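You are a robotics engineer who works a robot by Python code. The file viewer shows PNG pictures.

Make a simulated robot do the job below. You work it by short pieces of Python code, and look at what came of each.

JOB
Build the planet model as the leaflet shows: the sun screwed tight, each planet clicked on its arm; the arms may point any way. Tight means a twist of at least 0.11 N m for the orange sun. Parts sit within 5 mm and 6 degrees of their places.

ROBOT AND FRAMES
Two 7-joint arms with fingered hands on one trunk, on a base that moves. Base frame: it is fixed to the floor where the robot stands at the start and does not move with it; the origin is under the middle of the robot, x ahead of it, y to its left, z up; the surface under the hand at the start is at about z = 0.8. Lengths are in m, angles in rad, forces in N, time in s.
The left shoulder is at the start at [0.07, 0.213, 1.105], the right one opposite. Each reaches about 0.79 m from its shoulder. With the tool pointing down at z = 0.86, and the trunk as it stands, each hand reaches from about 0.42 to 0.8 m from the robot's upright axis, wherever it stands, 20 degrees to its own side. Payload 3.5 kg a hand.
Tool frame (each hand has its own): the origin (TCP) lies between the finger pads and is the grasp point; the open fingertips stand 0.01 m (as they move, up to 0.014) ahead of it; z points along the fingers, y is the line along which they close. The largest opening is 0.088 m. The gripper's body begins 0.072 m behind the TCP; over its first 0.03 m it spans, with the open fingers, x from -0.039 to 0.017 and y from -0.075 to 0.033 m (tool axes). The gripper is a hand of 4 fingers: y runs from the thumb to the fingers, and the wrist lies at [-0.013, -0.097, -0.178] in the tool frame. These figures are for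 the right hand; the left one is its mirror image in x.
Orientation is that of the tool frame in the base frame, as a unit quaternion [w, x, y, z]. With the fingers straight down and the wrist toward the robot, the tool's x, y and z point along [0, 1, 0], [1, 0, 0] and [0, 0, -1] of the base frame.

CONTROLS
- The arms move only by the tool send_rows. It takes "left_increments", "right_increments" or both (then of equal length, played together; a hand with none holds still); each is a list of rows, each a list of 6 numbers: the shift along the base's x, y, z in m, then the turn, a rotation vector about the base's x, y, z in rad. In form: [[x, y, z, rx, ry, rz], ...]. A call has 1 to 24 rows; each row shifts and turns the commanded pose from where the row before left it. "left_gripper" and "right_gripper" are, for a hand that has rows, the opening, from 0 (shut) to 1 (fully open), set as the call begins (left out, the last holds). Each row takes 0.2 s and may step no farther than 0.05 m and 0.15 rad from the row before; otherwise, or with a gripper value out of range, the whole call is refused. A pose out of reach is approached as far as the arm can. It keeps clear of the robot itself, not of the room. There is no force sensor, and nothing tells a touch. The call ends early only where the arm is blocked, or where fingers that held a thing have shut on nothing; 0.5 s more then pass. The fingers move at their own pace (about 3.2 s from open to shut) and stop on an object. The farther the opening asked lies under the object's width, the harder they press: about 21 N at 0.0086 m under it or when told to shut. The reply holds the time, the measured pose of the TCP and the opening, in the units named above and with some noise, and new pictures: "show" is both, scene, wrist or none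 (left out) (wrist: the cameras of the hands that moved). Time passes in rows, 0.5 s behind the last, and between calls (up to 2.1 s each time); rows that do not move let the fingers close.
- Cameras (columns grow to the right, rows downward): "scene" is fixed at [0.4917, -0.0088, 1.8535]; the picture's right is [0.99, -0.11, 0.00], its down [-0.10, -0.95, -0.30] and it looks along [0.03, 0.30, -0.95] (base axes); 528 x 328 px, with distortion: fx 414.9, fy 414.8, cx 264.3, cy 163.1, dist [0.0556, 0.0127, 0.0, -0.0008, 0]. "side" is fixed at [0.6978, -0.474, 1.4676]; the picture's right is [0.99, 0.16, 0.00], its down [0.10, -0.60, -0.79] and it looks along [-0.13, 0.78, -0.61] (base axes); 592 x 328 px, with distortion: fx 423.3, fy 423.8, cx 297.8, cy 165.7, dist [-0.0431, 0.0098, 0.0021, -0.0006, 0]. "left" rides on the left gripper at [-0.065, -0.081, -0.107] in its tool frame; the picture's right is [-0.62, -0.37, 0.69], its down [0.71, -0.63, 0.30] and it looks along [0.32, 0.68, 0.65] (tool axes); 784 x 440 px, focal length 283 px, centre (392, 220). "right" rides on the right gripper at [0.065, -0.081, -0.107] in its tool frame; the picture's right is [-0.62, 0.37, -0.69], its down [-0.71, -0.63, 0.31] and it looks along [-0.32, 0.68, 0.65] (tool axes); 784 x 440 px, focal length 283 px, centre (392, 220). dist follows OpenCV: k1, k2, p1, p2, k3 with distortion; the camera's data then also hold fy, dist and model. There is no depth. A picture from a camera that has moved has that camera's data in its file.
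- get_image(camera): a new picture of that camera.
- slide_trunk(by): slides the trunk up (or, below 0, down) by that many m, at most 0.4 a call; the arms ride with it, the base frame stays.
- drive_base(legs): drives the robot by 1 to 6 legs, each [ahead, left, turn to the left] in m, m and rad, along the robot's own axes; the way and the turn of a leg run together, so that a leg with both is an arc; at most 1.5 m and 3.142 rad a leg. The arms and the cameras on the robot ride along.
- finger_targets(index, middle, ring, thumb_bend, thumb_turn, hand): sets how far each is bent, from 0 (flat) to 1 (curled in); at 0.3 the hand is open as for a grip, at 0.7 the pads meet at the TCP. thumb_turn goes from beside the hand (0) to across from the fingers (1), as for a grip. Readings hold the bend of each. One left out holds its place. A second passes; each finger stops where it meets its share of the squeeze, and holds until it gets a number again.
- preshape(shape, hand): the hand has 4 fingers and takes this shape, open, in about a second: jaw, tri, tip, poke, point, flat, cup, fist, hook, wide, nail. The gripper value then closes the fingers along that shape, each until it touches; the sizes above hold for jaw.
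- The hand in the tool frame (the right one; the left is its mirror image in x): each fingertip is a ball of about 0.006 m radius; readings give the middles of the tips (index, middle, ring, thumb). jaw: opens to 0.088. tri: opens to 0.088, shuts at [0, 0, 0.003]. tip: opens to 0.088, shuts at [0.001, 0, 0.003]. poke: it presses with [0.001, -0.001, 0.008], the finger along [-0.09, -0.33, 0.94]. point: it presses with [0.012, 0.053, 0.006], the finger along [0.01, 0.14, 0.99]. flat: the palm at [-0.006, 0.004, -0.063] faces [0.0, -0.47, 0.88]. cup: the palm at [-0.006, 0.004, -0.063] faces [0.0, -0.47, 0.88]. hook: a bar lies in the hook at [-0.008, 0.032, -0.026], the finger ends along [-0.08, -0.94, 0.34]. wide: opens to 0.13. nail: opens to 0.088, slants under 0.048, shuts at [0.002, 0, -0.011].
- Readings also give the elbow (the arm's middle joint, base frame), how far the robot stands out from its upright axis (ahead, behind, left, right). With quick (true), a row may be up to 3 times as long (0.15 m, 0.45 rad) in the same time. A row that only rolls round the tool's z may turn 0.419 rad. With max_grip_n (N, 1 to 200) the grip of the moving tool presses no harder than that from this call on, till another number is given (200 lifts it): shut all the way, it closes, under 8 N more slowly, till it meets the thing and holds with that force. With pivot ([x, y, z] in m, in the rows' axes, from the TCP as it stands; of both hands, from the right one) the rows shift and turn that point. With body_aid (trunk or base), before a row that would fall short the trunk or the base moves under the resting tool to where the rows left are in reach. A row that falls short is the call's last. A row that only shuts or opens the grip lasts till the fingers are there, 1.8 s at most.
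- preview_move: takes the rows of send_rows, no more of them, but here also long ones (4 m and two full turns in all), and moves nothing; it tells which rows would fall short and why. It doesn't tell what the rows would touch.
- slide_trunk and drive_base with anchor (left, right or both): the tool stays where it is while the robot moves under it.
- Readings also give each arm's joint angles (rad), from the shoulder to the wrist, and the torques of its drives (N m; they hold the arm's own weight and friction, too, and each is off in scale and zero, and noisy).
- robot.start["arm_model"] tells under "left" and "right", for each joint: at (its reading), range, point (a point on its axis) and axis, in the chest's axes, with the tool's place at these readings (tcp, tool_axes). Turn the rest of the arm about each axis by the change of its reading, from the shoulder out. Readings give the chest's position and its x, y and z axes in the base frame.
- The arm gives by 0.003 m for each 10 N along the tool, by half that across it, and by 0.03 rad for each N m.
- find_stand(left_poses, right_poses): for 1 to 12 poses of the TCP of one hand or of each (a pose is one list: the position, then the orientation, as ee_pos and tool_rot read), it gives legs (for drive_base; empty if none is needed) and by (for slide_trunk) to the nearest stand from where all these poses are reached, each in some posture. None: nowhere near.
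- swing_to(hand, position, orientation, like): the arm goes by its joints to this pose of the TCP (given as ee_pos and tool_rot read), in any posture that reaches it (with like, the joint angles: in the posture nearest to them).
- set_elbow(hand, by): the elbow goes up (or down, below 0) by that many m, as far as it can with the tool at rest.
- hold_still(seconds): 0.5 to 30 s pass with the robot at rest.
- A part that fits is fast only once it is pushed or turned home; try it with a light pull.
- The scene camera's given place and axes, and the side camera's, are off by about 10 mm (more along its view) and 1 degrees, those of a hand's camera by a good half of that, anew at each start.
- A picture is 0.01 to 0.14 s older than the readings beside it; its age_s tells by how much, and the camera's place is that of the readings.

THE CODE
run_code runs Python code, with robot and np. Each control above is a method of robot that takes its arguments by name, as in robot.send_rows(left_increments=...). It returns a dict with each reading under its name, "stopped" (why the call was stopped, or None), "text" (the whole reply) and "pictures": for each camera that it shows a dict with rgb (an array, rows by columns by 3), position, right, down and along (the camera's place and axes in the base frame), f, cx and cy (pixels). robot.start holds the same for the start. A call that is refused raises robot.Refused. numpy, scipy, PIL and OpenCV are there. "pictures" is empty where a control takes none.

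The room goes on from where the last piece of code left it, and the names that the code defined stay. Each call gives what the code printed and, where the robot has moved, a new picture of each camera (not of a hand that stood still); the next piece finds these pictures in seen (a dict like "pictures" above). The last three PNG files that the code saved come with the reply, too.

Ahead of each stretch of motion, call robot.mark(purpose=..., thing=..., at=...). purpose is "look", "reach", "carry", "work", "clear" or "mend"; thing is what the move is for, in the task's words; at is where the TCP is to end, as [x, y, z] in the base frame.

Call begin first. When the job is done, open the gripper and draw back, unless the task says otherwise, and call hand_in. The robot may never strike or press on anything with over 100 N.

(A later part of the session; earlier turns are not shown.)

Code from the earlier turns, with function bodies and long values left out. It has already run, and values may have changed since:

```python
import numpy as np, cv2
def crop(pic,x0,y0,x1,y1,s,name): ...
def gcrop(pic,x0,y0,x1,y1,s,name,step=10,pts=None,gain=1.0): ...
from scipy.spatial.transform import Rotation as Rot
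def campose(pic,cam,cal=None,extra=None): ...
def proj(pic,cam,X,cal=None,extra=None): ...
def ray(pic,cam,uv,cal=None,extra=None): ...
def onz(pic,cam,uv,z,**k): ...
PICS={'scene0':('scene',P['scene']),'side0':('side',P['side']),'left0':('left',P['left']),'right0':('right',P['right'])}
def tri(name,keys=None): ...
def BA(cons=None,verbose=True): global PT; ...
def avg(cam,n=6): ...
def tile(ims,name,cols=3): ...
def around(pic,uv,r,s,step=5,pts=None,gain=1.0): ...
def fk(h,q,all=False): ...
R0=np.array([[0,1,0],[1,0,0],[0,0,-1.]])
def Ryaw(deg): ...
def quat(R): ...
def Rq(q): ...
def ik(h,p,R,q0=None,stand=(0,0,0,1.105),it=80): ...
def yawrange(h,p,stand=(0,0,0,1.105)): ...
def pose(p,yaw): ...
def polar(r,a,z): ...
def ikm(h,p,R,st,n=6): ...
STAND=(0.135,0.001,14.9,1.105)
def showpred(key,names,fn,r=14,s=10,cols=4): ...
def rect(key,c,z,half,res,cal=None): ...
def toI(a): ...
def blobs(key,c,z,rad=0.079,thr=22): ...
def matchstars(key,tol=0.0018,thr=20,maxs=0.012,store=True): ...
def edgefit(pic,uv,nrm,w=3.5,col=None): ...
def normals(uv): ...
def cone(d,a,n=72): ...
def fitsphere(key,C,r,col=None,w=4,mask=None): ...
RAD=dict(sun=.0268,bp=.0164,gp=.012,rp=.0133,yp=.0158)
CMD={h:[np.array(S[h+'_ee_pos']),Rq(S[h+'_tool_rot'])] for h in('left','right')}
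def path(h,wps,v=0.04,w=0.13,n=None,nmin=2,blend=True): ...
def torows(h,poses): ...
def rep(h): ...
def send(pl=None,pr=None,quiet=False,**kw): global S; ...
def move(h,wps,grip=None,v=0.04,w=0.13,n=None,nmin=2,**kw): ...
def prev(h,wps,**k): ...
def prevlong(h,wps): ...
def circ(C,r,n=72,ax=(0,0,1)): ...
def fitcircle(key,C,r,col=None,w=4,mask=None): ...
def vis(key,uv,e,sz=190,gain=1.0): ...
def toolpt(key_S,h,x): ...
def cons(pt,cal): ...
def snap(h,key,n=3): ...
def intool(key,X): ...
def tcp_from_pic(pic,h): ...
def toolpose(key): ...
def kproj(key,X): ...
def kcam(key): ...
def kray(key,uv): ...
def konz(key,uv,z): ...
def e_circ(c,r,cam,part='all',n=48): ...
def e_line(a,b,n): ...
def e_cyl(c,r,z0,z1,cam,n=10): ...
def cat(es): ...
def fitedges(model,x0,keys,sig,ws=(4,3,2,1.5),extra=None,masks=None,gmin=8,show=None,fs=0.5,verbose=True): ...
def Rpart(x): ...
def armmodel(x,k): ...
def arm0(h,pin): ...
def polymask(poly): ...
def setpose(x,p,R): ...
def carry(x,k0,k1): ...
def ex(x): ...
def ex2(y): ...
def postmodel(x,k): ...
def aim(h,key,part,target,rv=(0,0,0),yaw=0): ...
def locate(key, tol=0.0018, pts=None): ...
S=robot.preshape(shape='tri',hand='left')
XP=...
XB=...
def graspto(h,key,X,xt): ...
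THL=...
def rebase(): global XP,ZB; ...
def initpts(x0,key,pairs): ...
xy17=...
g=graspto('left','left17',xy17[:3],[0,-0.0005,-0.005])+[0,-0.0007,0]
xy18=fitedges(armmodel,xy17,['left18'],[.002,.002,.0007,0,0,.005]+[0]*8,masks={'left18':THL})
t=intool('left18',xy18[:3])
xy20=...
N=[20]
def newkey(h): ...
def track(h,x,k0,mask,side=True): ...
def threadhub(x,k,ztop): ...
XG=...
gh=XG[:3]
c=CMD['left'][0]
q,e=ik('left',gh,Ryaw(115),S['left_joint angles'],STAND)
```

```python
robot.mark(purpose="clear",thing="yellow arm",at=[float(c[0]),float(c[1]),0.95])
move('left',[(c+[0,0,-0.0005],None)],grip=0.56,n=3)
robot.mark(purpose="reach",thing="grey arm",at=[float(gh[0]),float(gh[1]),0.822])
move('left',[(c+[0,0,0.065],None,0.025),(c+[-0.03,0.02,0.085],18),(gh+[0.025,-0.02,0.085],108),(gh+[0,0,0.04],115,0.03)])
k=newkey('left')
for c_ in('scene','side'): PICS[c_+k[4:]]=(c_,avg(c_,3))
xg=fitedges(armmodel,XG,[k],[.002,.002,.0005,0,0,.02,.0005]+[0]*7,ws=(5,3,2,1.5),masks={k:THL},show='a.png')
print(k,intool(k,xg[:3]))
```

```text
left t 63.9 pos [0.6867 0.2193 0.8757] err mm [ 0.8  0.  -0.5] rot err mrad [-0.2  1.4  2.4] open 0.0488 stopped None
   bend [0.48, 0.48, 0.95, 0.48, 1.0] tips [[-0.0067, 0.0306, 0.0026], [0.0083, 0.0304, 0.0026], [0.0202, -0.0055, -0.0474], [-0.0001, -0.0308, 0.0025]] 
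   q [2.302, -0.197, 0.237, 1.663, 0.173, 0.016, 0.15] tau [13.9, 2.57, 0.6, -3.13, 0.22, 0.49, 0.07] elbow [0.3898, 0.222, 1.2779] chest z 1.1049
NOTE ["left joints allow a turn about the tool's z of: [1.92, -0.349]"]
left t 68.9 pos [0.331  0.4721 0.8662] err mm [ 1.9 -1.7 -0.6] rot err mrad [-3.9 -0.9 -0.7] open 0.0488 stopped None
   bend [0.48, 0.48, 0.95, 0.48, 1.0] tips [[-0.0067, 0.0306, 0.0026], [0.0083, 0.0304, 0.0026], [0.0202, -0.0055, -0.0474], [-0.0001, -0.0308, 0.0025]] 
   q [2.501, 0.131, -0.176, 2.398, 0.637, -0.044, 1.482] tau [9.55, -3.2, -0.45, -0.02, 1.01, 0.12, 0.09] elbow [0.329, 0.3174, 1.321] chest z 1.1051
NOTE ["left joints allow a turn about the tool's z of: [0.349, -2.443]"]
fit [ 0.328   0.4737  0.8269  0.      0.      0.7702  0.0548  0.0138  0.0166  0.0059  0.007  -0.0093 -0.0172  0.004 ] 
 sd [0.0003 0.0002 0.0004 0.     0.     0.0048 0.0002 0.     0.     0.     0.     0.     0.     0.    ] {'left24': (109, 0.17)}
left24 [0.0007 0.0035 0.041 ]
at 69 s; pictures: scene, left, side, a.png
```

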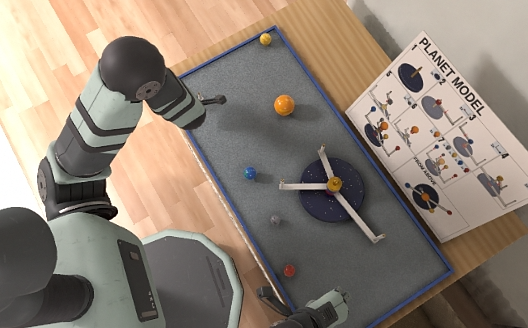

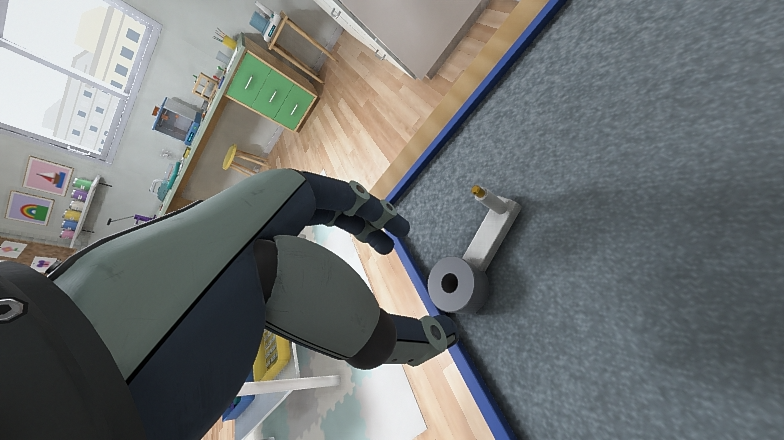

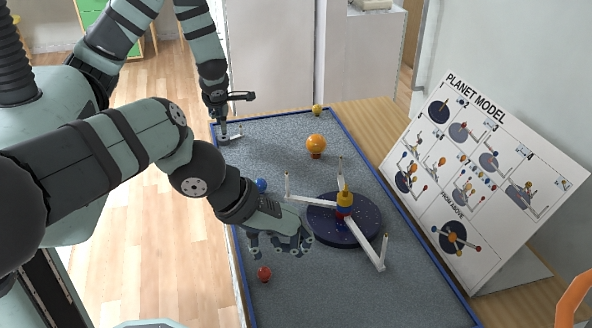

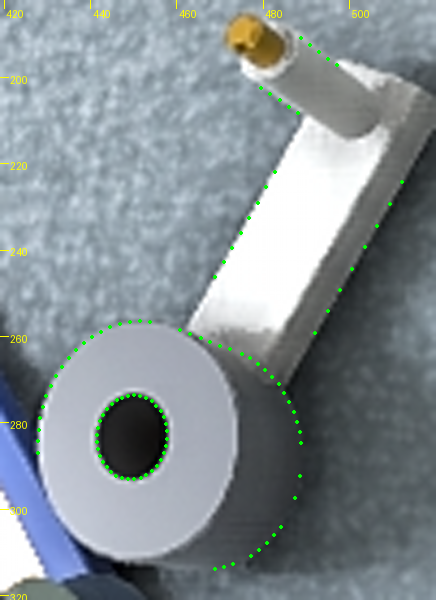

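```python
g=graspto('left',k,xg[:3],[0,-0.0005,-0.0045])+[0.0004,-0.0006,0]
move('left',[(g+[0,0,0.018],None,0.02),(g,None,0.012)])
k=newkey('left')
xg=fitedges(armmodel,xg,[k],[.002,.002,.0007,0,0,.005]+[0]*8,masks={k:THL})
t=intool(k,xg[:3]); print(t)
if np.abs(t-[0,0,-0.005]).max()<0.0025:
    move('left',[(CMD['left'][0],None)],grip=0.0,n=5,max_grip_n=18)
    if 0.021<S['left_opening']<0.030:
        robot.mark(purpose="carry",thing="grey arm",at=[float(XP[0]),float(XP[1]),0.894])
        c=CMD['left'][0]
        move('left',[(c+[0,0,0.02],115,0.015),(c+[0.03,-0.02,0.085],108),(c+[0.11,-0.08,0.135],85),(np.r_[XP[:2]+[-0.025,0.018],0.957],14),(np.r_[XP[:2],0.950],8,0.025)])
        xg,k=track('left',xg,k,THL)
```

```text
left t 70.1 pos [0.3283 0.475  0.821 ] err mm [ 1.1 -1.2 -0.3] rot err mrad [-5.  -5.2 -3.1] open 0.0488 stopped None
   bend [0.48, 0.48, 0.95, 0.48, 1.0] tips [[-0.0067, 0.0306, 0.0026], [0.0083, 0.0304, 0.0026], [0.0202, -0.0055, -0.0474], [-0.0001, -0.0308, 0.0025]] 
   q [2.316, 0.161, -0.166, 2.347, 0.627, 0.07, 1.553] tau [10.43, -2.3, -0.57, 0.41, 1.01, 0.06, 0.05] elbow [0.3602, 0.3326, 1.2785] chest z 1.1051
NOTE ["left joints allow a turn about the tool's z of: [0.698, -2.618]"]
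fit [ 0.3308  0.4735  0.8265  0.      0.      0.7729  0.0548  0.0138  0.0166  0.0059  0.007  -0.0093 -0.0172  0.004 ] 
 sd [0.0002 0.0002 0.0003 0.     0.     0.0035 0.     0.     0.     0.     0.     0.     0.     0.    ] {'left25': (101, 0.2)}
[-0.0015 -0.001  -0.0061]
left t 72.4 pos [0.3283 0.4751 0.8214] err mm [ 1.1 -1.1  0.1] rot err mrad [-5.  -5.2 -3.1] open 0.0245 stopped None
   bend [0.59, 0.59, 1.0, 0.57, 1.0] tips [[-0.0069, 0.0178, 0.003], [0.0075, 0.0178, 0.0025], [0.0205, -0.0048, -0.0535], [0.0, -0.0213, 0.0021]] 
   q [2.316, 0.161, -0.166, 2.347, 0.627, 0.07, 1.552] tau [9.98, -2.47, -0.6, 0.44, 1.06, 0.0, 0.04] elbow [0.3555, 0.3346, 1.2803] chest z 1.1051
NOTE ["left joints allow a turn about the tool's z of: [0.698, -2.618]"]
left t 77.4 pos [0.6904 0.2163 0.9512] err mm [ 3.1 -0.1  1.2] rot err mrad [ 4.1  1.7 -0.8] open 0.0245 stopped None
   bend [0.59, 0.59, 1.0, 0.57, 1.0] tips [[-0.0069, 0.0178, 0.003], [0.0075, 0.0178, 0.0025], [0.0203, -0.004, -0.0544], [0.0, -0.0213, 0.0021]] 
   q [2.468, -0.157, 0.269, 1.658, 0.154, -0.15, 0.098] tau [13.23, 3.13, 0.32, -3.88, 0.04, 0.49, 0.01] elbow [0.3569, 0.2224, 1.3164] chest z 1.1041
NOTE ["left joints allow a turn about the tool's z of: [1.745, -0.349]"]
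left26 stars 28 shift [-0.001  -0.0006]
  extra [ 0.001   0.0007  0.0001  0.0001  0.0006 -0.002 ] rms px 0.09403087397925859
>> left26 hub [ 0.69    0.2148  0.9566  0.0098  0.0003 -1.1099] off [ 0.0027 -0.0016] in tool [-0.0011 -0.0014 -0.0054]
at 77 s; pictures: scene, left, side, a.png
```

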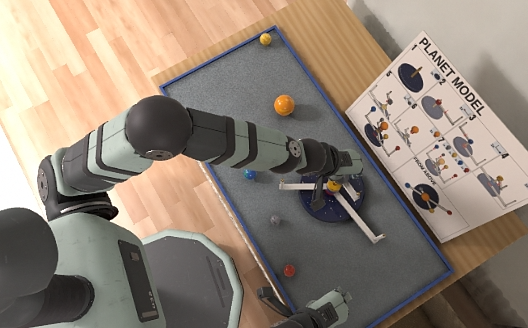

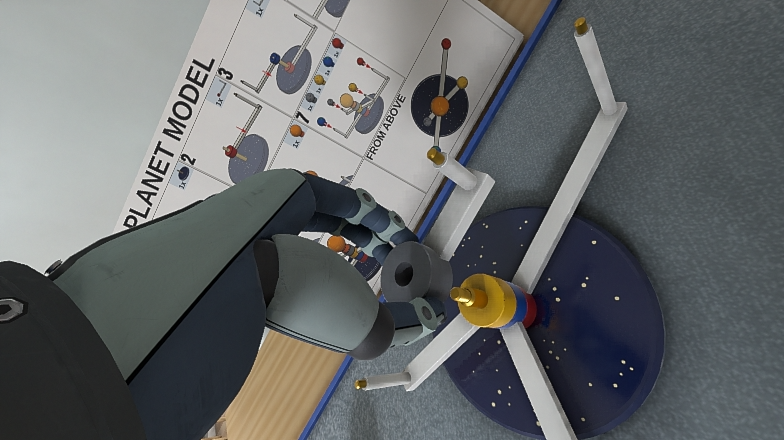

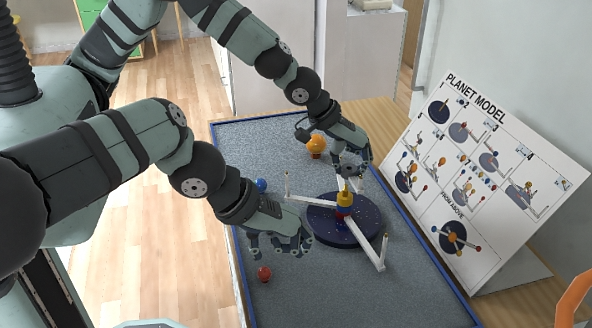

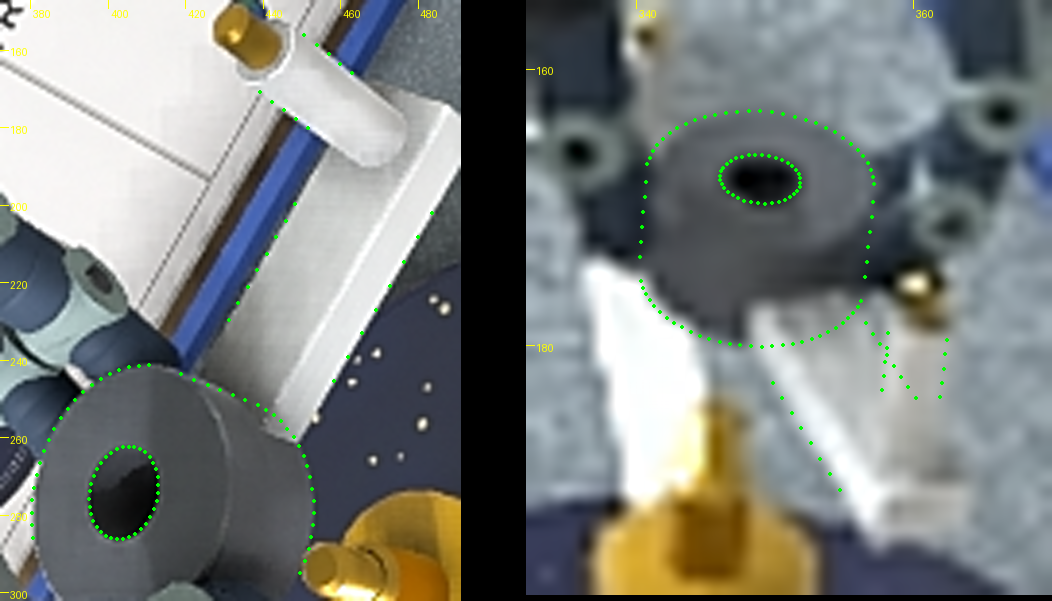

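```python
t0=intool(k,xg[:3])
pa,Ra=aim('left',k,xg[:3],[XP[0],XP[1],0.922],-0.7*np.r_[xg[3:5],0])
move('left',[(pa+[0,0,0.014],Ra,0.012),(pa,Ra,0.006)],w=0.045)
xg,k=track('left',xg,k,THL)
if np.linalg.norm(xg[:2]-XP[:2])<0.002 and abs(intool(k,xg[:3])[2]-t0[2])<0.0012:
    pa,Ra=aim('left',k,xg[:3],[XP[0],XP[1],0.9195])
    move('left',[(pa,Ra,0.002),(pa-[0,0,0.0185],Ra,0.004)])
    xg,k=track('left',xg,k,THL)
```

```text
left t 79.7 pos [0.6861 0.2164 0.9158] err mm [ 1.5 -1.5  0.4] rot err mrad [1.1 2.6 0.5] open 0.0245 stopped None
   bend [0.59, 0.59, 1.0, 0.57, 1.0] tips [[-0.0069, 0.0178, 0.003], [0.0075, 0.0178, 0.0025], [0.0203, -0.004, -0.0544], [0.0, -0.0213, 0.0021]] 
   q [2.4, -0.161, 0.258, 1.684, 0.148, -0.059, 0.101] tau [13.64, 2.13, 0.55, -3.54, 0.22, 0.51, 0.06] elbow [0.3717, 0.2264, 1.2997] chest z 1.1041
NOTE ["left joints allow a turn about the tool's z of: [1.745, -0.349]"]
left27 stars 24 shift [-0.0019 -0.001 ]
  extra [ 0.0016  0.0011  0.0002 -0.0001 -0.0004 -0.0021] rms px 0.2317982222345419
>> left27 hub [ 0.6856  0.2155  0.9219  0.0023  0.0017 -1.1137] off [-0.0017 -0.0009] in tool [-0.001  -0.0012 -0.0052]
left t 81.8 pos [0.687  0.2176 0.8933] err mm [ 0.7 -1.2 -1.2] rot err mrad [ 1.2 -0.2  0.5] open 0.0234 stopped None
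   bend [0.59, 0.6, 1.0, 0.56, 1.0] tips [[-0.0069, 0.0178, 0.003], [0.0077, 0.017, 0.003], [0.0219, -0.0037, -0.0554], [-0.0004, -0.0201, 0.0026]] 
   q [2.344, -0.168, 0.25, 1.67, 0.148, -0.017, 0.101] tau [13.56, 2.16, 0.99, -4.03, -0.13, 0.57, 0.09] elbow [0.3862, 0.2271, 1.2836] chest z 1.1041
NOTE ["left joints allow a turn about the tool's z of: [1.745, -0.349]"]
left28 stars 26 shift [-0.0016 -0.0019]
  extra [ 0.0015  0.0018  0.0004  0.0003  0.0007 -0.0016] rms px 0.19303272094428878
>> left28 hub [ 0.6873  0.216   0.9002 -0.0081 -0.001  -1.0887] off [-0.     -0.0004] in tool [-0.0014 -0.001  -0.005 ]
at 82 s; pictures: scene, left, side, a.png
```

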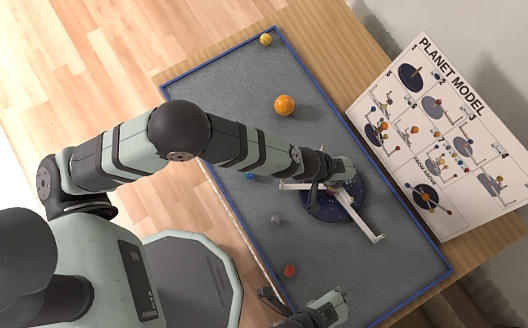

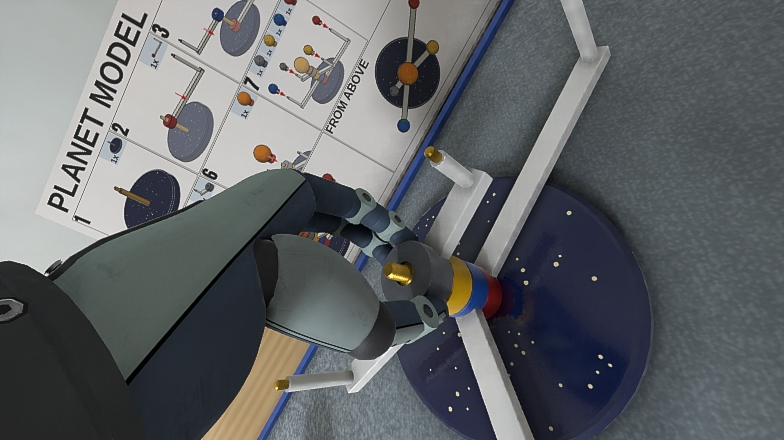

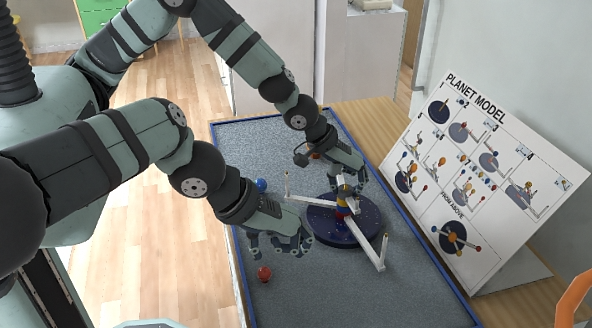

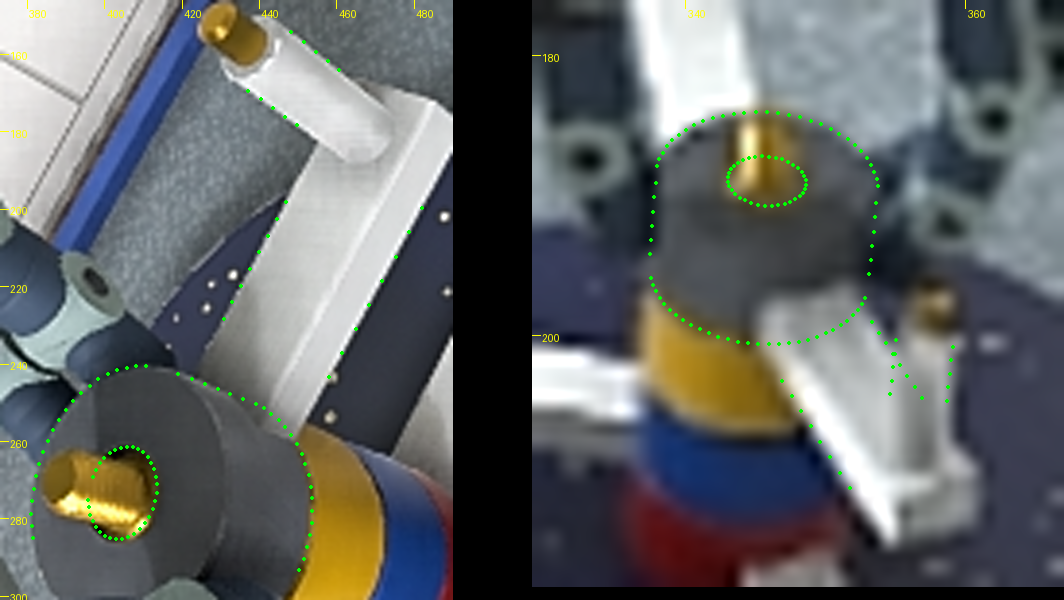

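```python
def ontoolx(kcam_,ktool,uv,x):
    p,d=kray(kcam_,uv); P_,R=toolpose(ktool); p=(p-P_)@R; d=d@R; return p+d*(x-p[0])/d[0]
print('index DIP,PIP @.048',ontoolx('left10','left10',(388.3,206.5),-.0135),ontoolx('left10','left10',(359,188),-.0145))
print('thumb IP',ontoolx('left10','left10',(436,332),-.008))
print('ring DIP,PIP @.026',ontoolx('side8','right8',(344.7,200.5),-.028),ontoolx('side8','right8',(354.3,205),-.029))
print('middle',ontoolx('side8','right8',(359,209),-.014),ontoolx('side8','right8',(365,200.3),-.014))
print('ring @.048',ontoolx('side9','right9',(346.3,205.8),-.028),ontoolx('side9','right9',(357.5,207.6),-.029))
def Rtilt(yaw,tilt): return Rot.from_euler('z',yaw,degrees=True).as_matrix()@Rot.from_euler('y',tilt,degrees=True).as_matrix()@R0
print(Rtilt(0,20)@[0.013,-0.097,-0.178])
C=np.r_[XP[:2],0.945]
for tilt in(0,12,20,28):
    for sgn in (1,-1):
        wp=[(C+[0,0,0.01],Rtilt(10,tilt))]+[(C,Rtilt(10+sgn*10*i,tilt)) for i in range(1,21)]
        r=robot.preview_move(left_increments=torows('left',wp)); print(tilt,sgn,r['text'][:230].replace('\n',' | '))
```

```text
index DIP,PIP @.048 [-0.0135  0.0372 -0.0079] [-0.0145  0.0404 -0.0289]
thumb IP [-0.008  -0.0376 -0.0148]
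ring DIP,PIP @.026 [-0.028  -0.0075 -0.0411] [-0.029   0.0132 -0.0285]
middle [-0.014   0.028  -0.0051] [-0.014   0.0395 -0.0274]
ring @.048 [-0.028  -0.0034 -0.0317] [-0.029   0.0206 -0.0257]
[-0.0303  0.013   0.2004]
0 1 left hand would fall short: row 8, 9, 10, 11, 12, 13, 14, 15, 16, 17, 18, 19, 20, 21 (row 8: the arm would meet the robot's body; short by 0.0 m and 0.087 rad; no clear posture reaches the last pose from here; it does with the bas
0 -1 left hand would fall short: row 14, 15, 16, 17, 18, 19, 20, 21 (row 14: the arm is stretched; short by 0.002 m and 0.105 rad; no clear posture reaches the last pose from here; it does with the base 0.1 m ahead and 0.0 to the left;
12 1 left hand would fall short: row 9, 10, 11, 12, 13, 14, 15, 16, 17, 18, 19, 20, 21 (row 9: the arm would meet the robot's body; short by 0.0 m and 0.14 rad; no clear posture reaches the last pose from here; it does with the base 0.
12 -1 left hand would fall short: row 18, 19, 20, 21 (row 18: the arm is stretched; short by 0.003 m and 0.157 rad; another posture of the arm reaches the last pose; with body_aid the robot looks for a place from which the rows are in r
20 1 left hand would fall short: row 11, 12, 13, 14, 15, 16, 17, 18, 19, 20, 21 (row 11: the arm would meet the robot's body; short by 0.0 m and 0.122 rad; another posture of the arm reaches the last pose; with body_aid the robot looks
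20 -1 every row is in reach | left fingertips at the last pose, as now bent (base frame): [[0.674, 0.225, 0.936], [0.672, 0.21, 0.936], [0.669, 0.197, 0.998], [0.709, 0.213, 0.95]]
28 1 every row is in reach | left fingertips at the last pose, as now bent (base frame): [[0.672, 0.214, 0.934], [0.681, 0.201, 0.934], [0.679, 0.185, 0.995], [0.705, 0.226, 0.953]]
28 -1 every row is in reach | left fingertips at the last pose, as now bent (base frame): [[0.675, 0.225, 0.934], [0.674, 0.21, 0.934], [0.662, 0.198, 0.995], [0.708, 0.213, 0.953]]
at 82 s; pictures: scene, side
```

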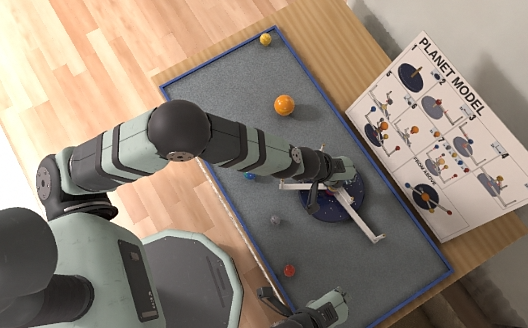

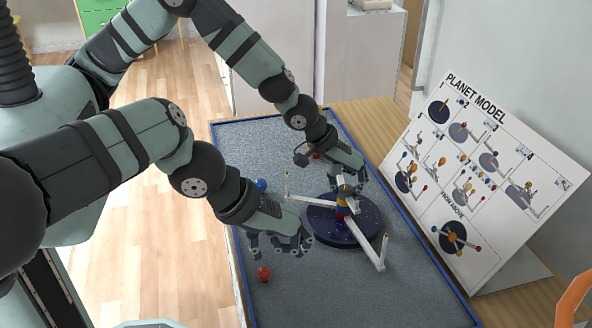

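```python
XGREY=xg.copy(); c=CMD['left'][0]; su=PT['sun'].copy()
robot.mark(purpose="clear",thing="grey arm",at=[float(c[0]),float(c[1]),0.95])
move('left',[(c,None)],grip=0.56,n=3)
robot.mark(purpose="reach",thing="orange sun",at=[float(v) for v in su+[0,0,0.002]])
move('left',[(c+[0,0,0.052],None,0.025),(c+[-0.012,0.035,0.068],14),(su+[0.012,-0.03,0.095],42),(su+[0,0,0.055],45,0.03)],grip=0.82)
k=newkey('left')
for c_ in('scene','side'): PICS[c_+k[4:]]=(c_,avg(c_,3))
def sphere3(k,C,n,w=5,mask=None,r=None,col=None,fn='a.png'):
    r=RAD[n] if r is None else r
    uv,rr,e,m=fitsphere(k,C,r,w=w,mask=mask,col=col); p,d=kray(k,uv); L=np.linalg.norm(C-p)
    Cs=p+d*L*r/rr; Cz=konz(k,uv,C[2]); vis(k,uv,e,300,1.3).save(fn)
    print(k,n,'uv',uv,'m %.2f'%m,'by size',Cs,'by z',Cz,'| tool',intool(k,Cs),intool(k,Cz)); return Cs,Cz
Cs,Cz=sphere3(k,su,'sun',mask=THL); print(su)
```

```text
left t 83.5 pos [0.6874 0.2172 0.8934] err mm [ 1.1 -1.6 -1.1] rot err mrad [ 1.2 -0.2  0.5] open 0.0493 stopped None
   bend [0.47, 0.48, 0.95, 0.47, 1.0] tips [[-0.0068, 0.0311, 0.0027], [0.0079, 0.0299, 0.0027], [0.0212, -0.0062, -0.0468], [-0.0001, -0.0322, 0.003]] 
   q [2.344, -0.168, 0.25, 1.67, 0.148, -0.017, 0.103] tau [13.29, 2.42, 0.61, -3.57, 0.15, 0.41, 0.04] elbow [0.3862, 0.2271, 1.2836] chest z 1.1041
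NOTE ["left joints allow a turn about the tool's z of: [1.745, -0.349]"]
left t 86.7 pos [0.5951 0.4497 0.905 ] err mm [ 1.8 -2.6  1.4] rot err mrad [-4.5 -0.3 -3.1] open 0.0725 stopped None
   bend [0.37, 0.38, 0.95, 0.37, 0.98] tips [[-0.0082, 0.0415, 0.002], [0.0069, 0.042, 0.0046], [0.0211, -0.0067, -0.0466], [0.0007, -0.0434, 0.0036]] 
   q [2.442, 0.136, -0.042, 1.845, 0.297, 0.031, 0.293] tau [12.0, -2.49, 0.63, -3.46, 0.41, 0.34, 0.07] elbow [0.3436, 0.3192, 1.3087] chest z 1.1062
NOTE ["left joints allow a turn about the tool's z of: [2.269, -2.269]"]
left29 sun uv [461.957  291.1086] m 0.12 by size [0.5937 0.4515 0.8484] by z [0.5937 0.4514 0.8486] | tool [0.0024 0.0013 0.0554] [0.0023 0.0012 0.0552]
[0.5933 0.4523 0.8486]
at 87 s; pictures: scene, left, side, a.png
```

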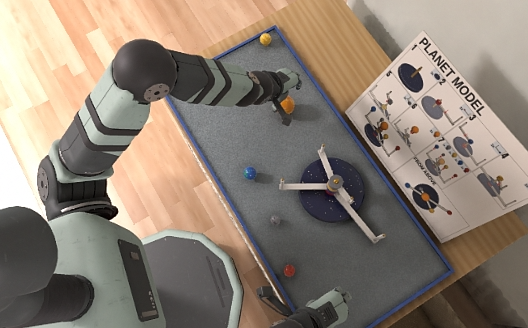

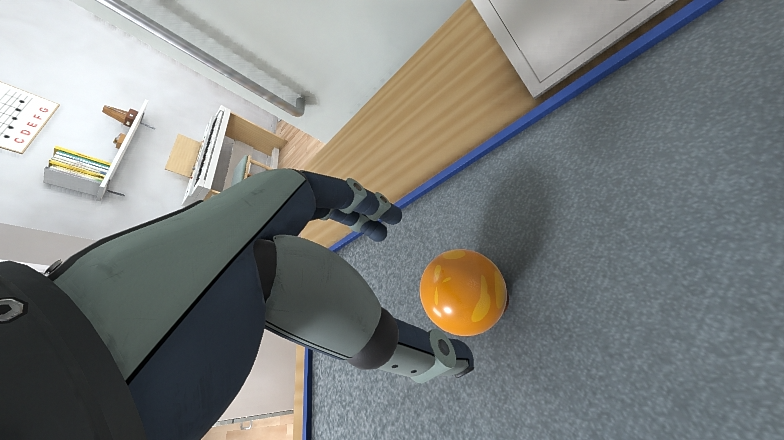

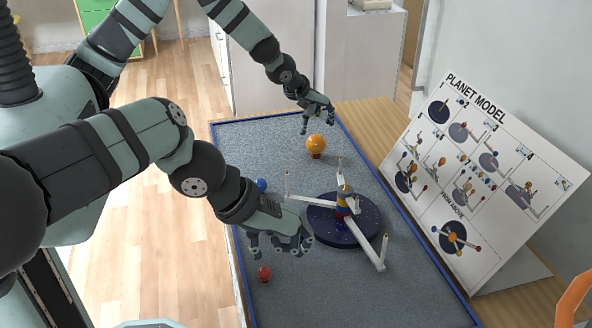

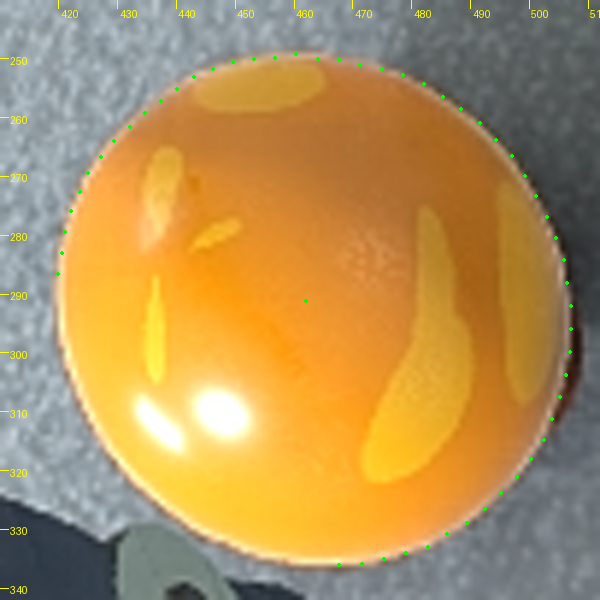

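```python
g=graspto('left',k,(Cs+Cz)/2,[-0.0002,-0.0008,0.002])+[0,-0.0005,0.0005]
move('left',[(g+[0,0,0.025],None,0.02),(g,None,0.012)])
k=newkey('left')
THL2=polymask([(480,345),(440,322),(395,312),(380,290),(330,245),(270,230),(0,230),(0,440),(200,440),(270,330),(330,360),(370,375),(420,385),(475,380)])
Cs,Cz=sphere3(k,su,'sun',mask=THL2); ksun0=k; Csun0=Cs
```

```text
left t 88.0 pos [0.5949 0.4527 0.8501] err mm [ 2.  -2.4 -0.7] rot err mrad [-4.5 -0.3 -3.1] open 0.0725 stopped None
   bend [0.37, 0.38, 0.95, 0.37, 0.98] tips [[-0.0082, 0.0415, 0.002], [0.0069, 0.042, 0.0046], [0.0211, -0.0067, -0.0466], [0.0007, -0.0434, 0.0036]] 
   q [2.295, 0.152, -0.04, 1.808, 0.283, 0.138, 0.311] tau [13.37, -2.37, 0.55, -2.86, 0.33, 0.5, 0.09] elbow [0.3688, 0.3281, 1.2781] chest z 1.1061
NOTE ["left joints allow a turn about the tool's z of: [2.618, -2.269]"]
left30 sun uv [413.5619 279.2241] m 0.19 by size [0.5923 0.451  0.8482] by z [0.5923 0.4507 0.8486] | tool [ 0.0004 -0.0016  0.0034] [ 0.0002 -0.0018  0.003 ]
at 88 s; pictures: scene, left, side, a.png
```

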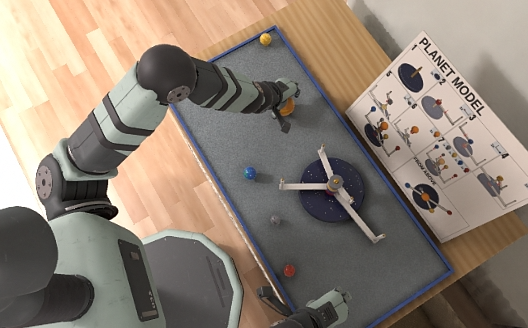

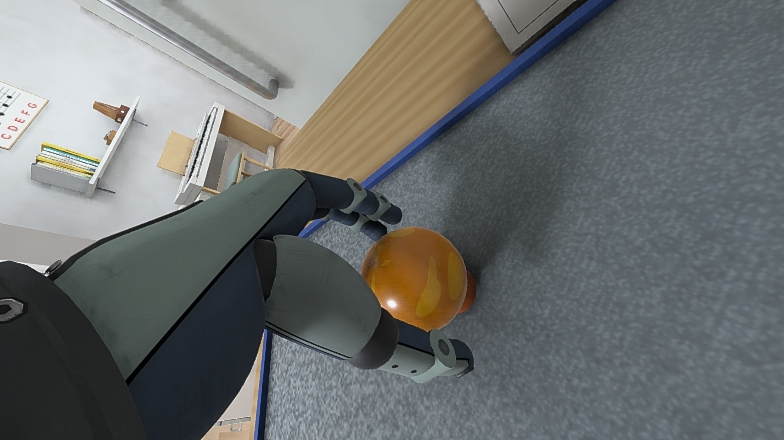

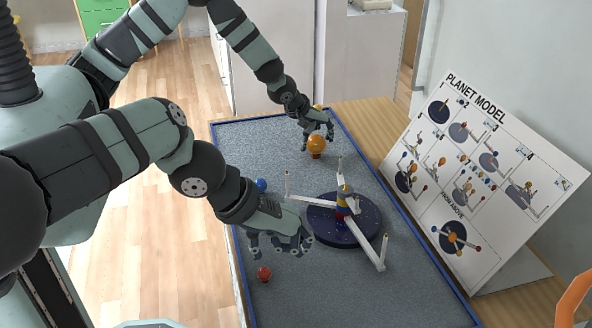

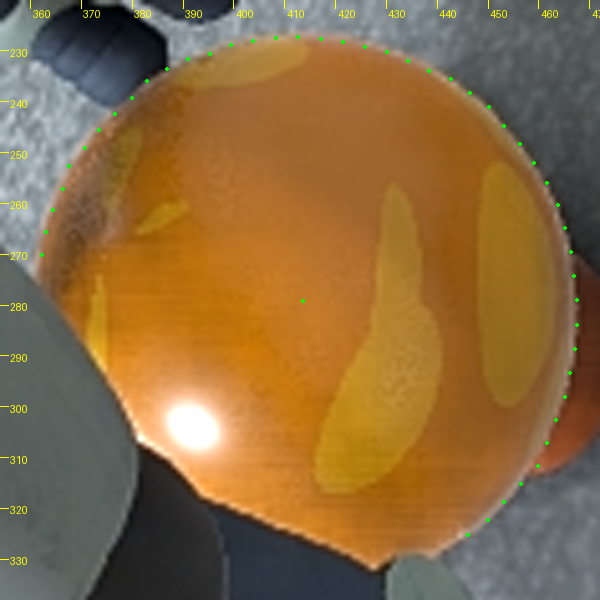

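```python
g=graspto('left',k,(Cs+Cz)/2,[0.0,-0.001,0.002])
move('left',[(g,None)],grip=0.0,n=5,max_grip_n=9)
k=newkey('left')
THL3=polymask([(475,335),(440,314),(395,308),(380,290),(330,245),(270,230),(0,230),(0,440),(200,440),(270,330),(330,360),(370,375),(420,385),(475,380)])
Cs,Cz=sphere3(k,Cs,'sun',mask=THL3); ksun1=k; Csun1=Cs
tile([gcrop(PICS[kk][1],340,200,500,360,4,None,20,None,1.4) for kk in (ksun0,ksun1)],'b.png',2)
```

```text
left t 91.1 pos [0.593  0.4538 0.8502] err mm [ 0.8 -1.   0.6] rot err mrad [-3.4 -2.9 -3.1] open 0.0464 stopped None
   bend [0.5, 0.5, 1.0, 0.48, 1.0] tips [[-0.007, 0.0276, 0.0025], [0.0069, 0.0287, 0.0027], [0.0211, -0.0038, -0.055], [-0.0007, -0.0313, 0.0024]] 
   q [2.292, 0.154, -0.042, 1.81, 0.281, 0.145, 0.311] tau [12.1, -1.35, 0.13, -2.36, 0.33, 0.19, -0.05] elbow [0.3673, 0.3291, 1.2747] chest z 1.1062
NOTE ["left joints allow a turn about the tool's z of: [2.618, -2.269]"]
left31 sun uv [412.4904 278.3529] m 0.26 by size [0.5926 0.4506 0.8491] by z [0.5927 0.4514 0.8482] | tool [-0.0003 -0.0019  0.0017] [ 0.0002 -0.0013  0.0026]
at 91 s; pictures: scene, left, side, a.png, b.png
```

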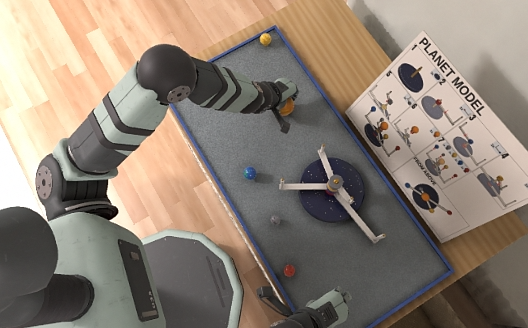

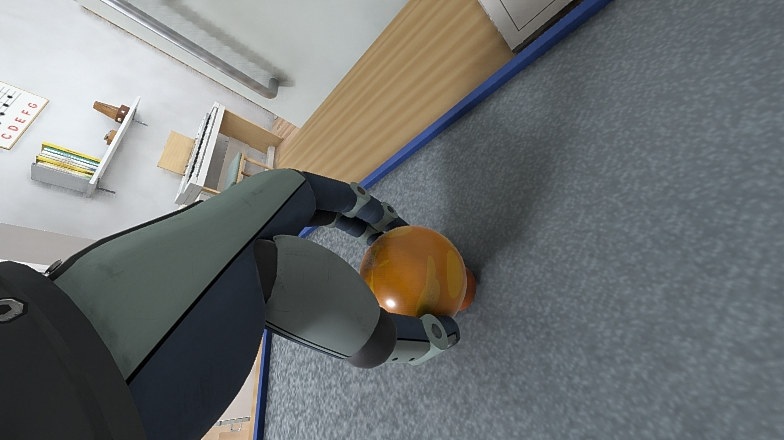

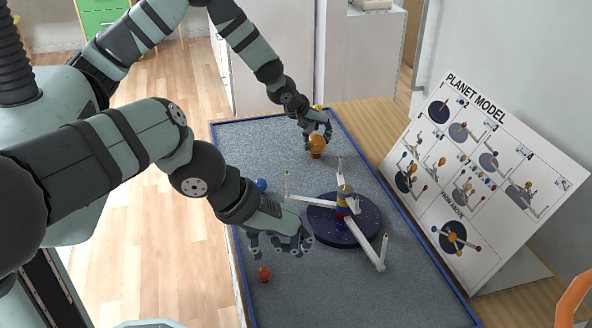

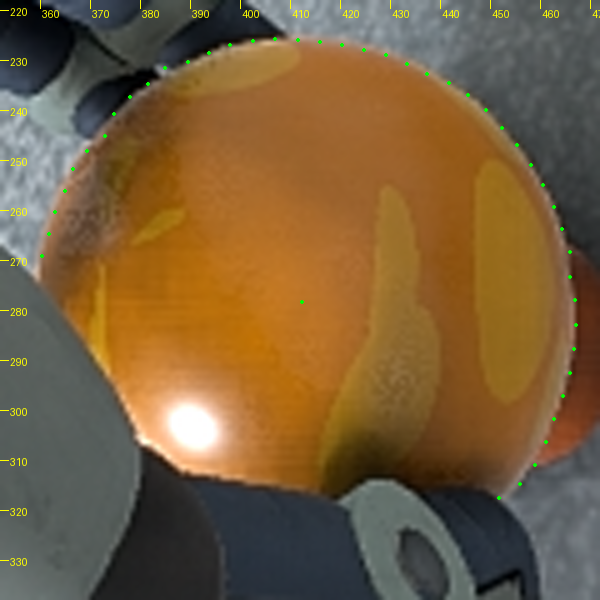

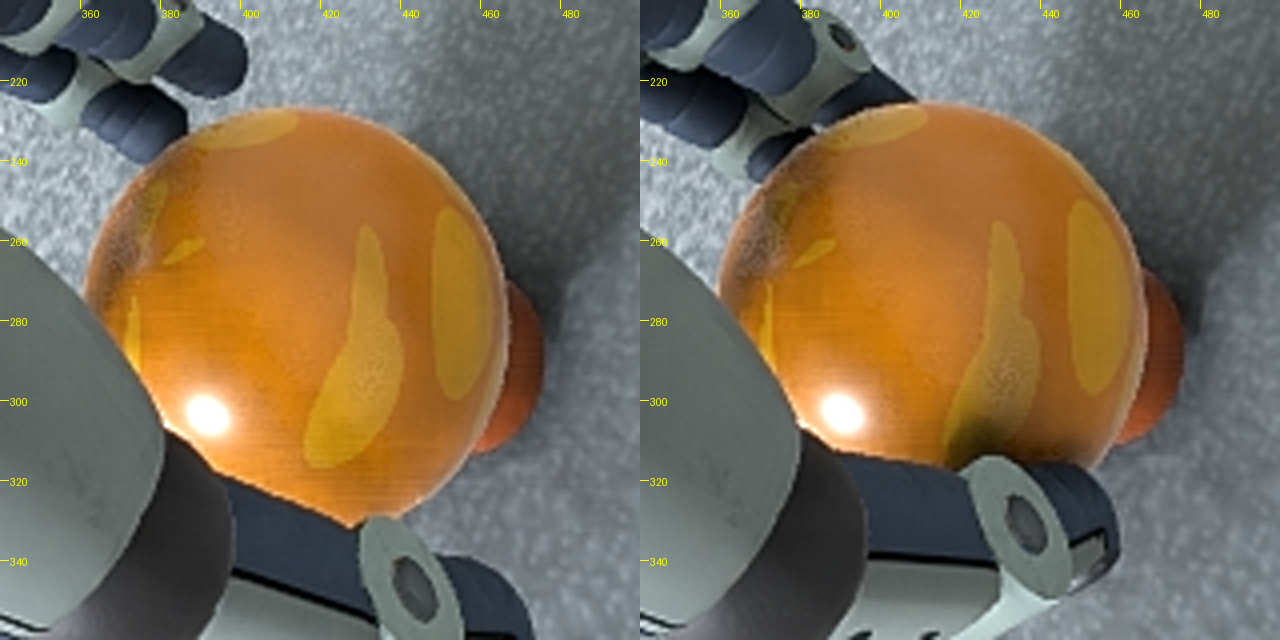

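```python
c=CMD['left'][0]
wps=[(c+[0,0,0.02],45,0.015),(c+[0.008,-0.02,0.09],46),(c+[0.028,-0.07,0.135],50),(np.r_[XP[:2]+[-0.010,0.025],0.982],58),(np.r_[XP[:2],0.970],60,0.02)]
r=robot.preview_move(left_increments=torows('left',path('left',wps)+[(np.r_[XP[:2],0.945],Ryaw(y)) for y in (60,30,0,-30,-60,-90,-30,30,60)])); print(r['text'])
if r['text'].startswith('every'):
    robot.mark(purpose="carry",thing="orange sun",at=[float(XP[0]),float(XP[1]),0.95])
    move('left',wps)
    k=newkey('left'); locate(k)
    for c_ in('scene','side'): PICS[c_+k[4:]]=(c_,avg(c_,4))
    tile([gcrop(PICS[kk][1],340,200,500,360,4,None,20,None,1.4) for kk in (ksun1,k)],'b.png',2)
    gcrop(PICS['side'+k[4:]][1],310,140,390,230,9,'c.png')
```

```text
every row is in reach
left fingertips at the last pose, as now bent (base frame): [[0.709, 0.236, 0.942], [0.696, 0.243, 0.942], [0.668, 0.222, 1.0], [0.674, 0.188, 0.942]]
left t 95.3 pos [0.6875 0.2152 0.9685] err mm [ 0.2 -1.2 -1.5] rot err mrad [-0.5 -1.9  1.6] open 0.0459 stopped None
   bend [0.5, 0.5, 1.0, 0.48, 0.99] tips [[-0.008, 0.0271, 0.0029], [0.0069, 0.0287, 0.0027], [0.0207, -0.0034, -0.0545], [-0.0007, -0.0313, 0.0024]] 
   q [2.253, -0.258, 0.663, 1.23, 1.169, -0.429, 0.513] tau [13.48, 3.77, 1.04, -4.01, 0.63, 0.34, 0.09] elbow [0.3976, 0.195, 1.2634] chest z 1.1052
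NOTE ["left joints allow a turn about the tool's z of: [2.967, 0.0]"]
left32 stars 27 shift [-0.001  -0.0012]
  extra [ 0.0007  0.001   0.0005  0.0002  0.0003 -0.004 ] rms px 0.12138937087844956
at 95 s; pictures: scene, left, side, b.png, c.png
```

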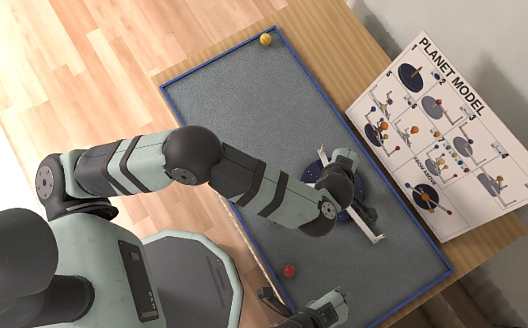

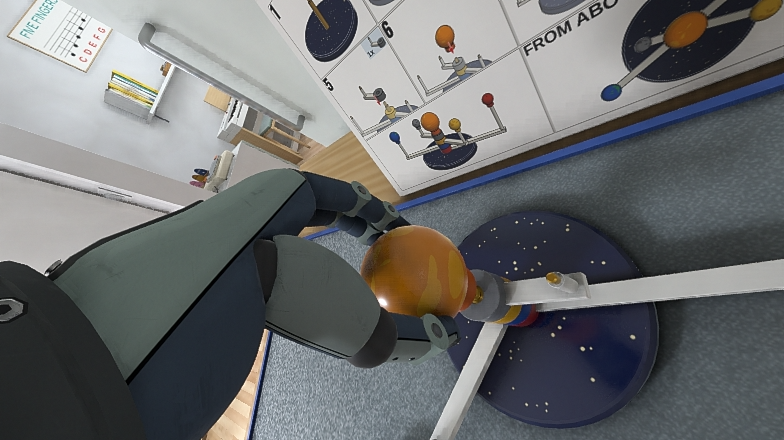

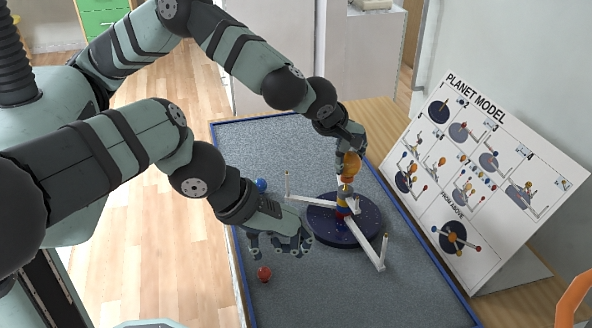

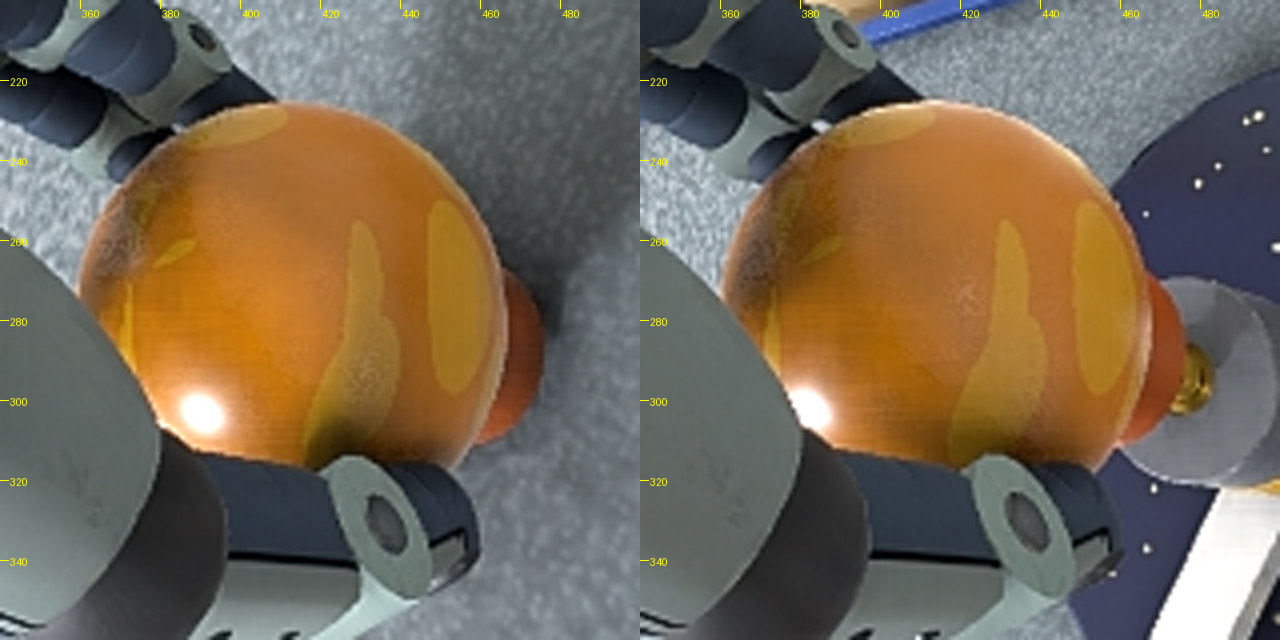

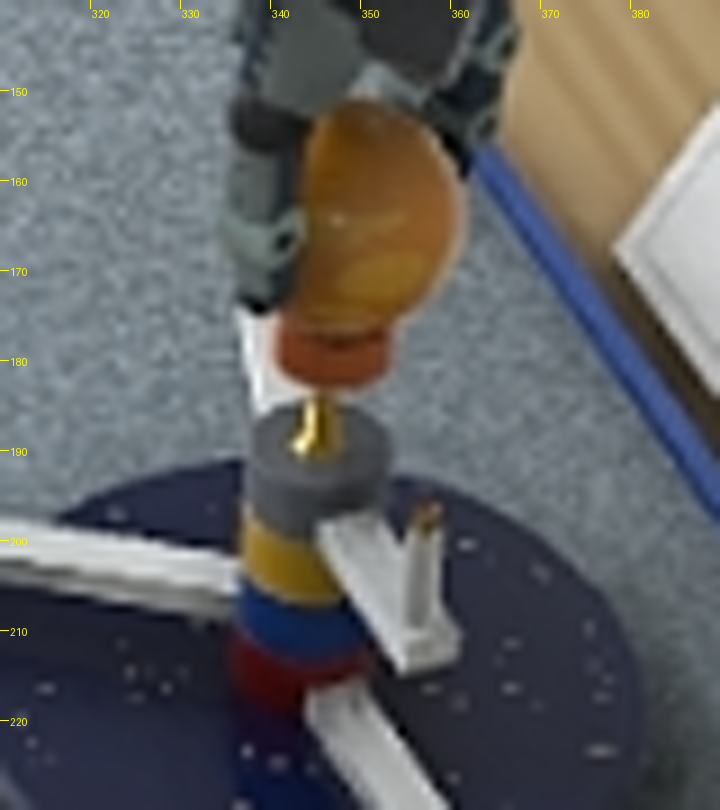

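```python
def ballmodel(x,k):
    R=Rpart(x); cam=R.T@(kcam(k)-x[:3]); r,h,rn=x[6:9]; L=np.linalg.norm(cam); d=cam/L
    u=np.cross(d,[0,0,1]);u/=np.linalg.norm(u);v=np.cross(d,u); t=np.linspace(0,2*np.pi,60,endpoint=False)
    sil=(d*r*r/L+r*np.sqrt(1-(r/L)**2)*(np.outer(np.cos(t),u)+np.outer(np.sin(t),v)),np.outer(-np.sin(t),u)+np.outer(np.cos(t),v))
    X,T=cat([sil,e_circ([0,0,-h],rn,cam,'near',48),e_cyl([0,0],rn,-h+0.001,-np.sqrt(r*r-rn*rn),cam,6)])
    return x[:3]+X@R.T,T@R.T
def ballmask(x,k,other=None,px=2.0):
    def f(uv):
        X=ballmodel(x,k)[0]; p=kcam(k); d=x[:3]-p; L=np.linalg.norm(d); D=X-p; D/=np.linalg.norm(D,axis=1)[:,None]
        a=(np.arccos(D@d/L)-np.arcsin(x[6]/L))*PICS[k][1]['f']; ok=a>px; ok[:60]=True
        return ok&other(uv) if other else ok
    return f
def fitball(x,keys,sig,masks={},ws=(3,2,1.5),show='a.png',gmin=8,**kw):
    return fitedges(ballmodel,x,keys,sig,ws=ws,masks={k:ballmask(x,k,masks.get(k),2.0 if k[0] in'lr' else 1.0) for k in keys},show=show,gmin=gmin,**kw)
XS=fitball(np.r_[PT['sun'],0,0,0,.0268,.0395,.013],['right3','right2','side0'],[.001,.001,.001,0,0,0,0,.002,.002],show='b.png')
xs0=fitball(np.r_[Csun0,0,0,0,XS[6:]],[ksun0],[.001,.001,.001,0,0,0,0,.0005,.001],{ksun0:THL2},show=None)
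xs=fitball(carry(xs0,ksun0,k),[k,'side'+k[4:]],[.001,.001,.001,.03,.03,0,0,0,0],{k:THL3,'side'+k[4:]:lambda uv:(uv[:,0]>345)|(uv[:,1]>175)})
def foot(x): return x[:3]-Rpart(x)[:,2]*x[7]
print(intool(ksun0,xs0[:3]),intool(k,xs[:3]),foot(xs),foot(xs)[:2]-XP[:2],np.degrees(xs[3:5]))
```

```text
fit [0.5934 0.4524 0.8484 0.     0.     0.     0.0268 0.0391 0.0133] 
 sd [0.0002 0.0007 0.0003 0.     0.     0.     0.     0.0003 0.0003] {'right3': (92, 0.29), 'right2': (92, 0.34), 'side0': (90, 0.23)}
fit [0.5923 0.451  0.8482 0.     0.     0.     0.0268 0.0392 0.0138] 
 sd [0.0001 0.0003 0.0004 0.     0.     0.     0.     0.0005 0.0003] {'left30': (56, 0.15)}
fit [ 0.6876  0.2132  0.9671  0.0125 -0.0127  0.2634  0.0268  0.0392  0.0138] 
 sd [0.0001 0.0003 0.0004 0.0067 0.0075 0.     0.     0.     0.    ] {'left32': (55, 0.17), 'side32': (68, 0.42)}
[ 0.0004 -0.0015  0.0035] [-0.0006 -0.0018  0.0021] [0.6881 0.2137 0.9279] [ 0.0008 -0.0027] [ 0.7167 -0.729 ]
at 95 s; pictures: b.png, a.png
```

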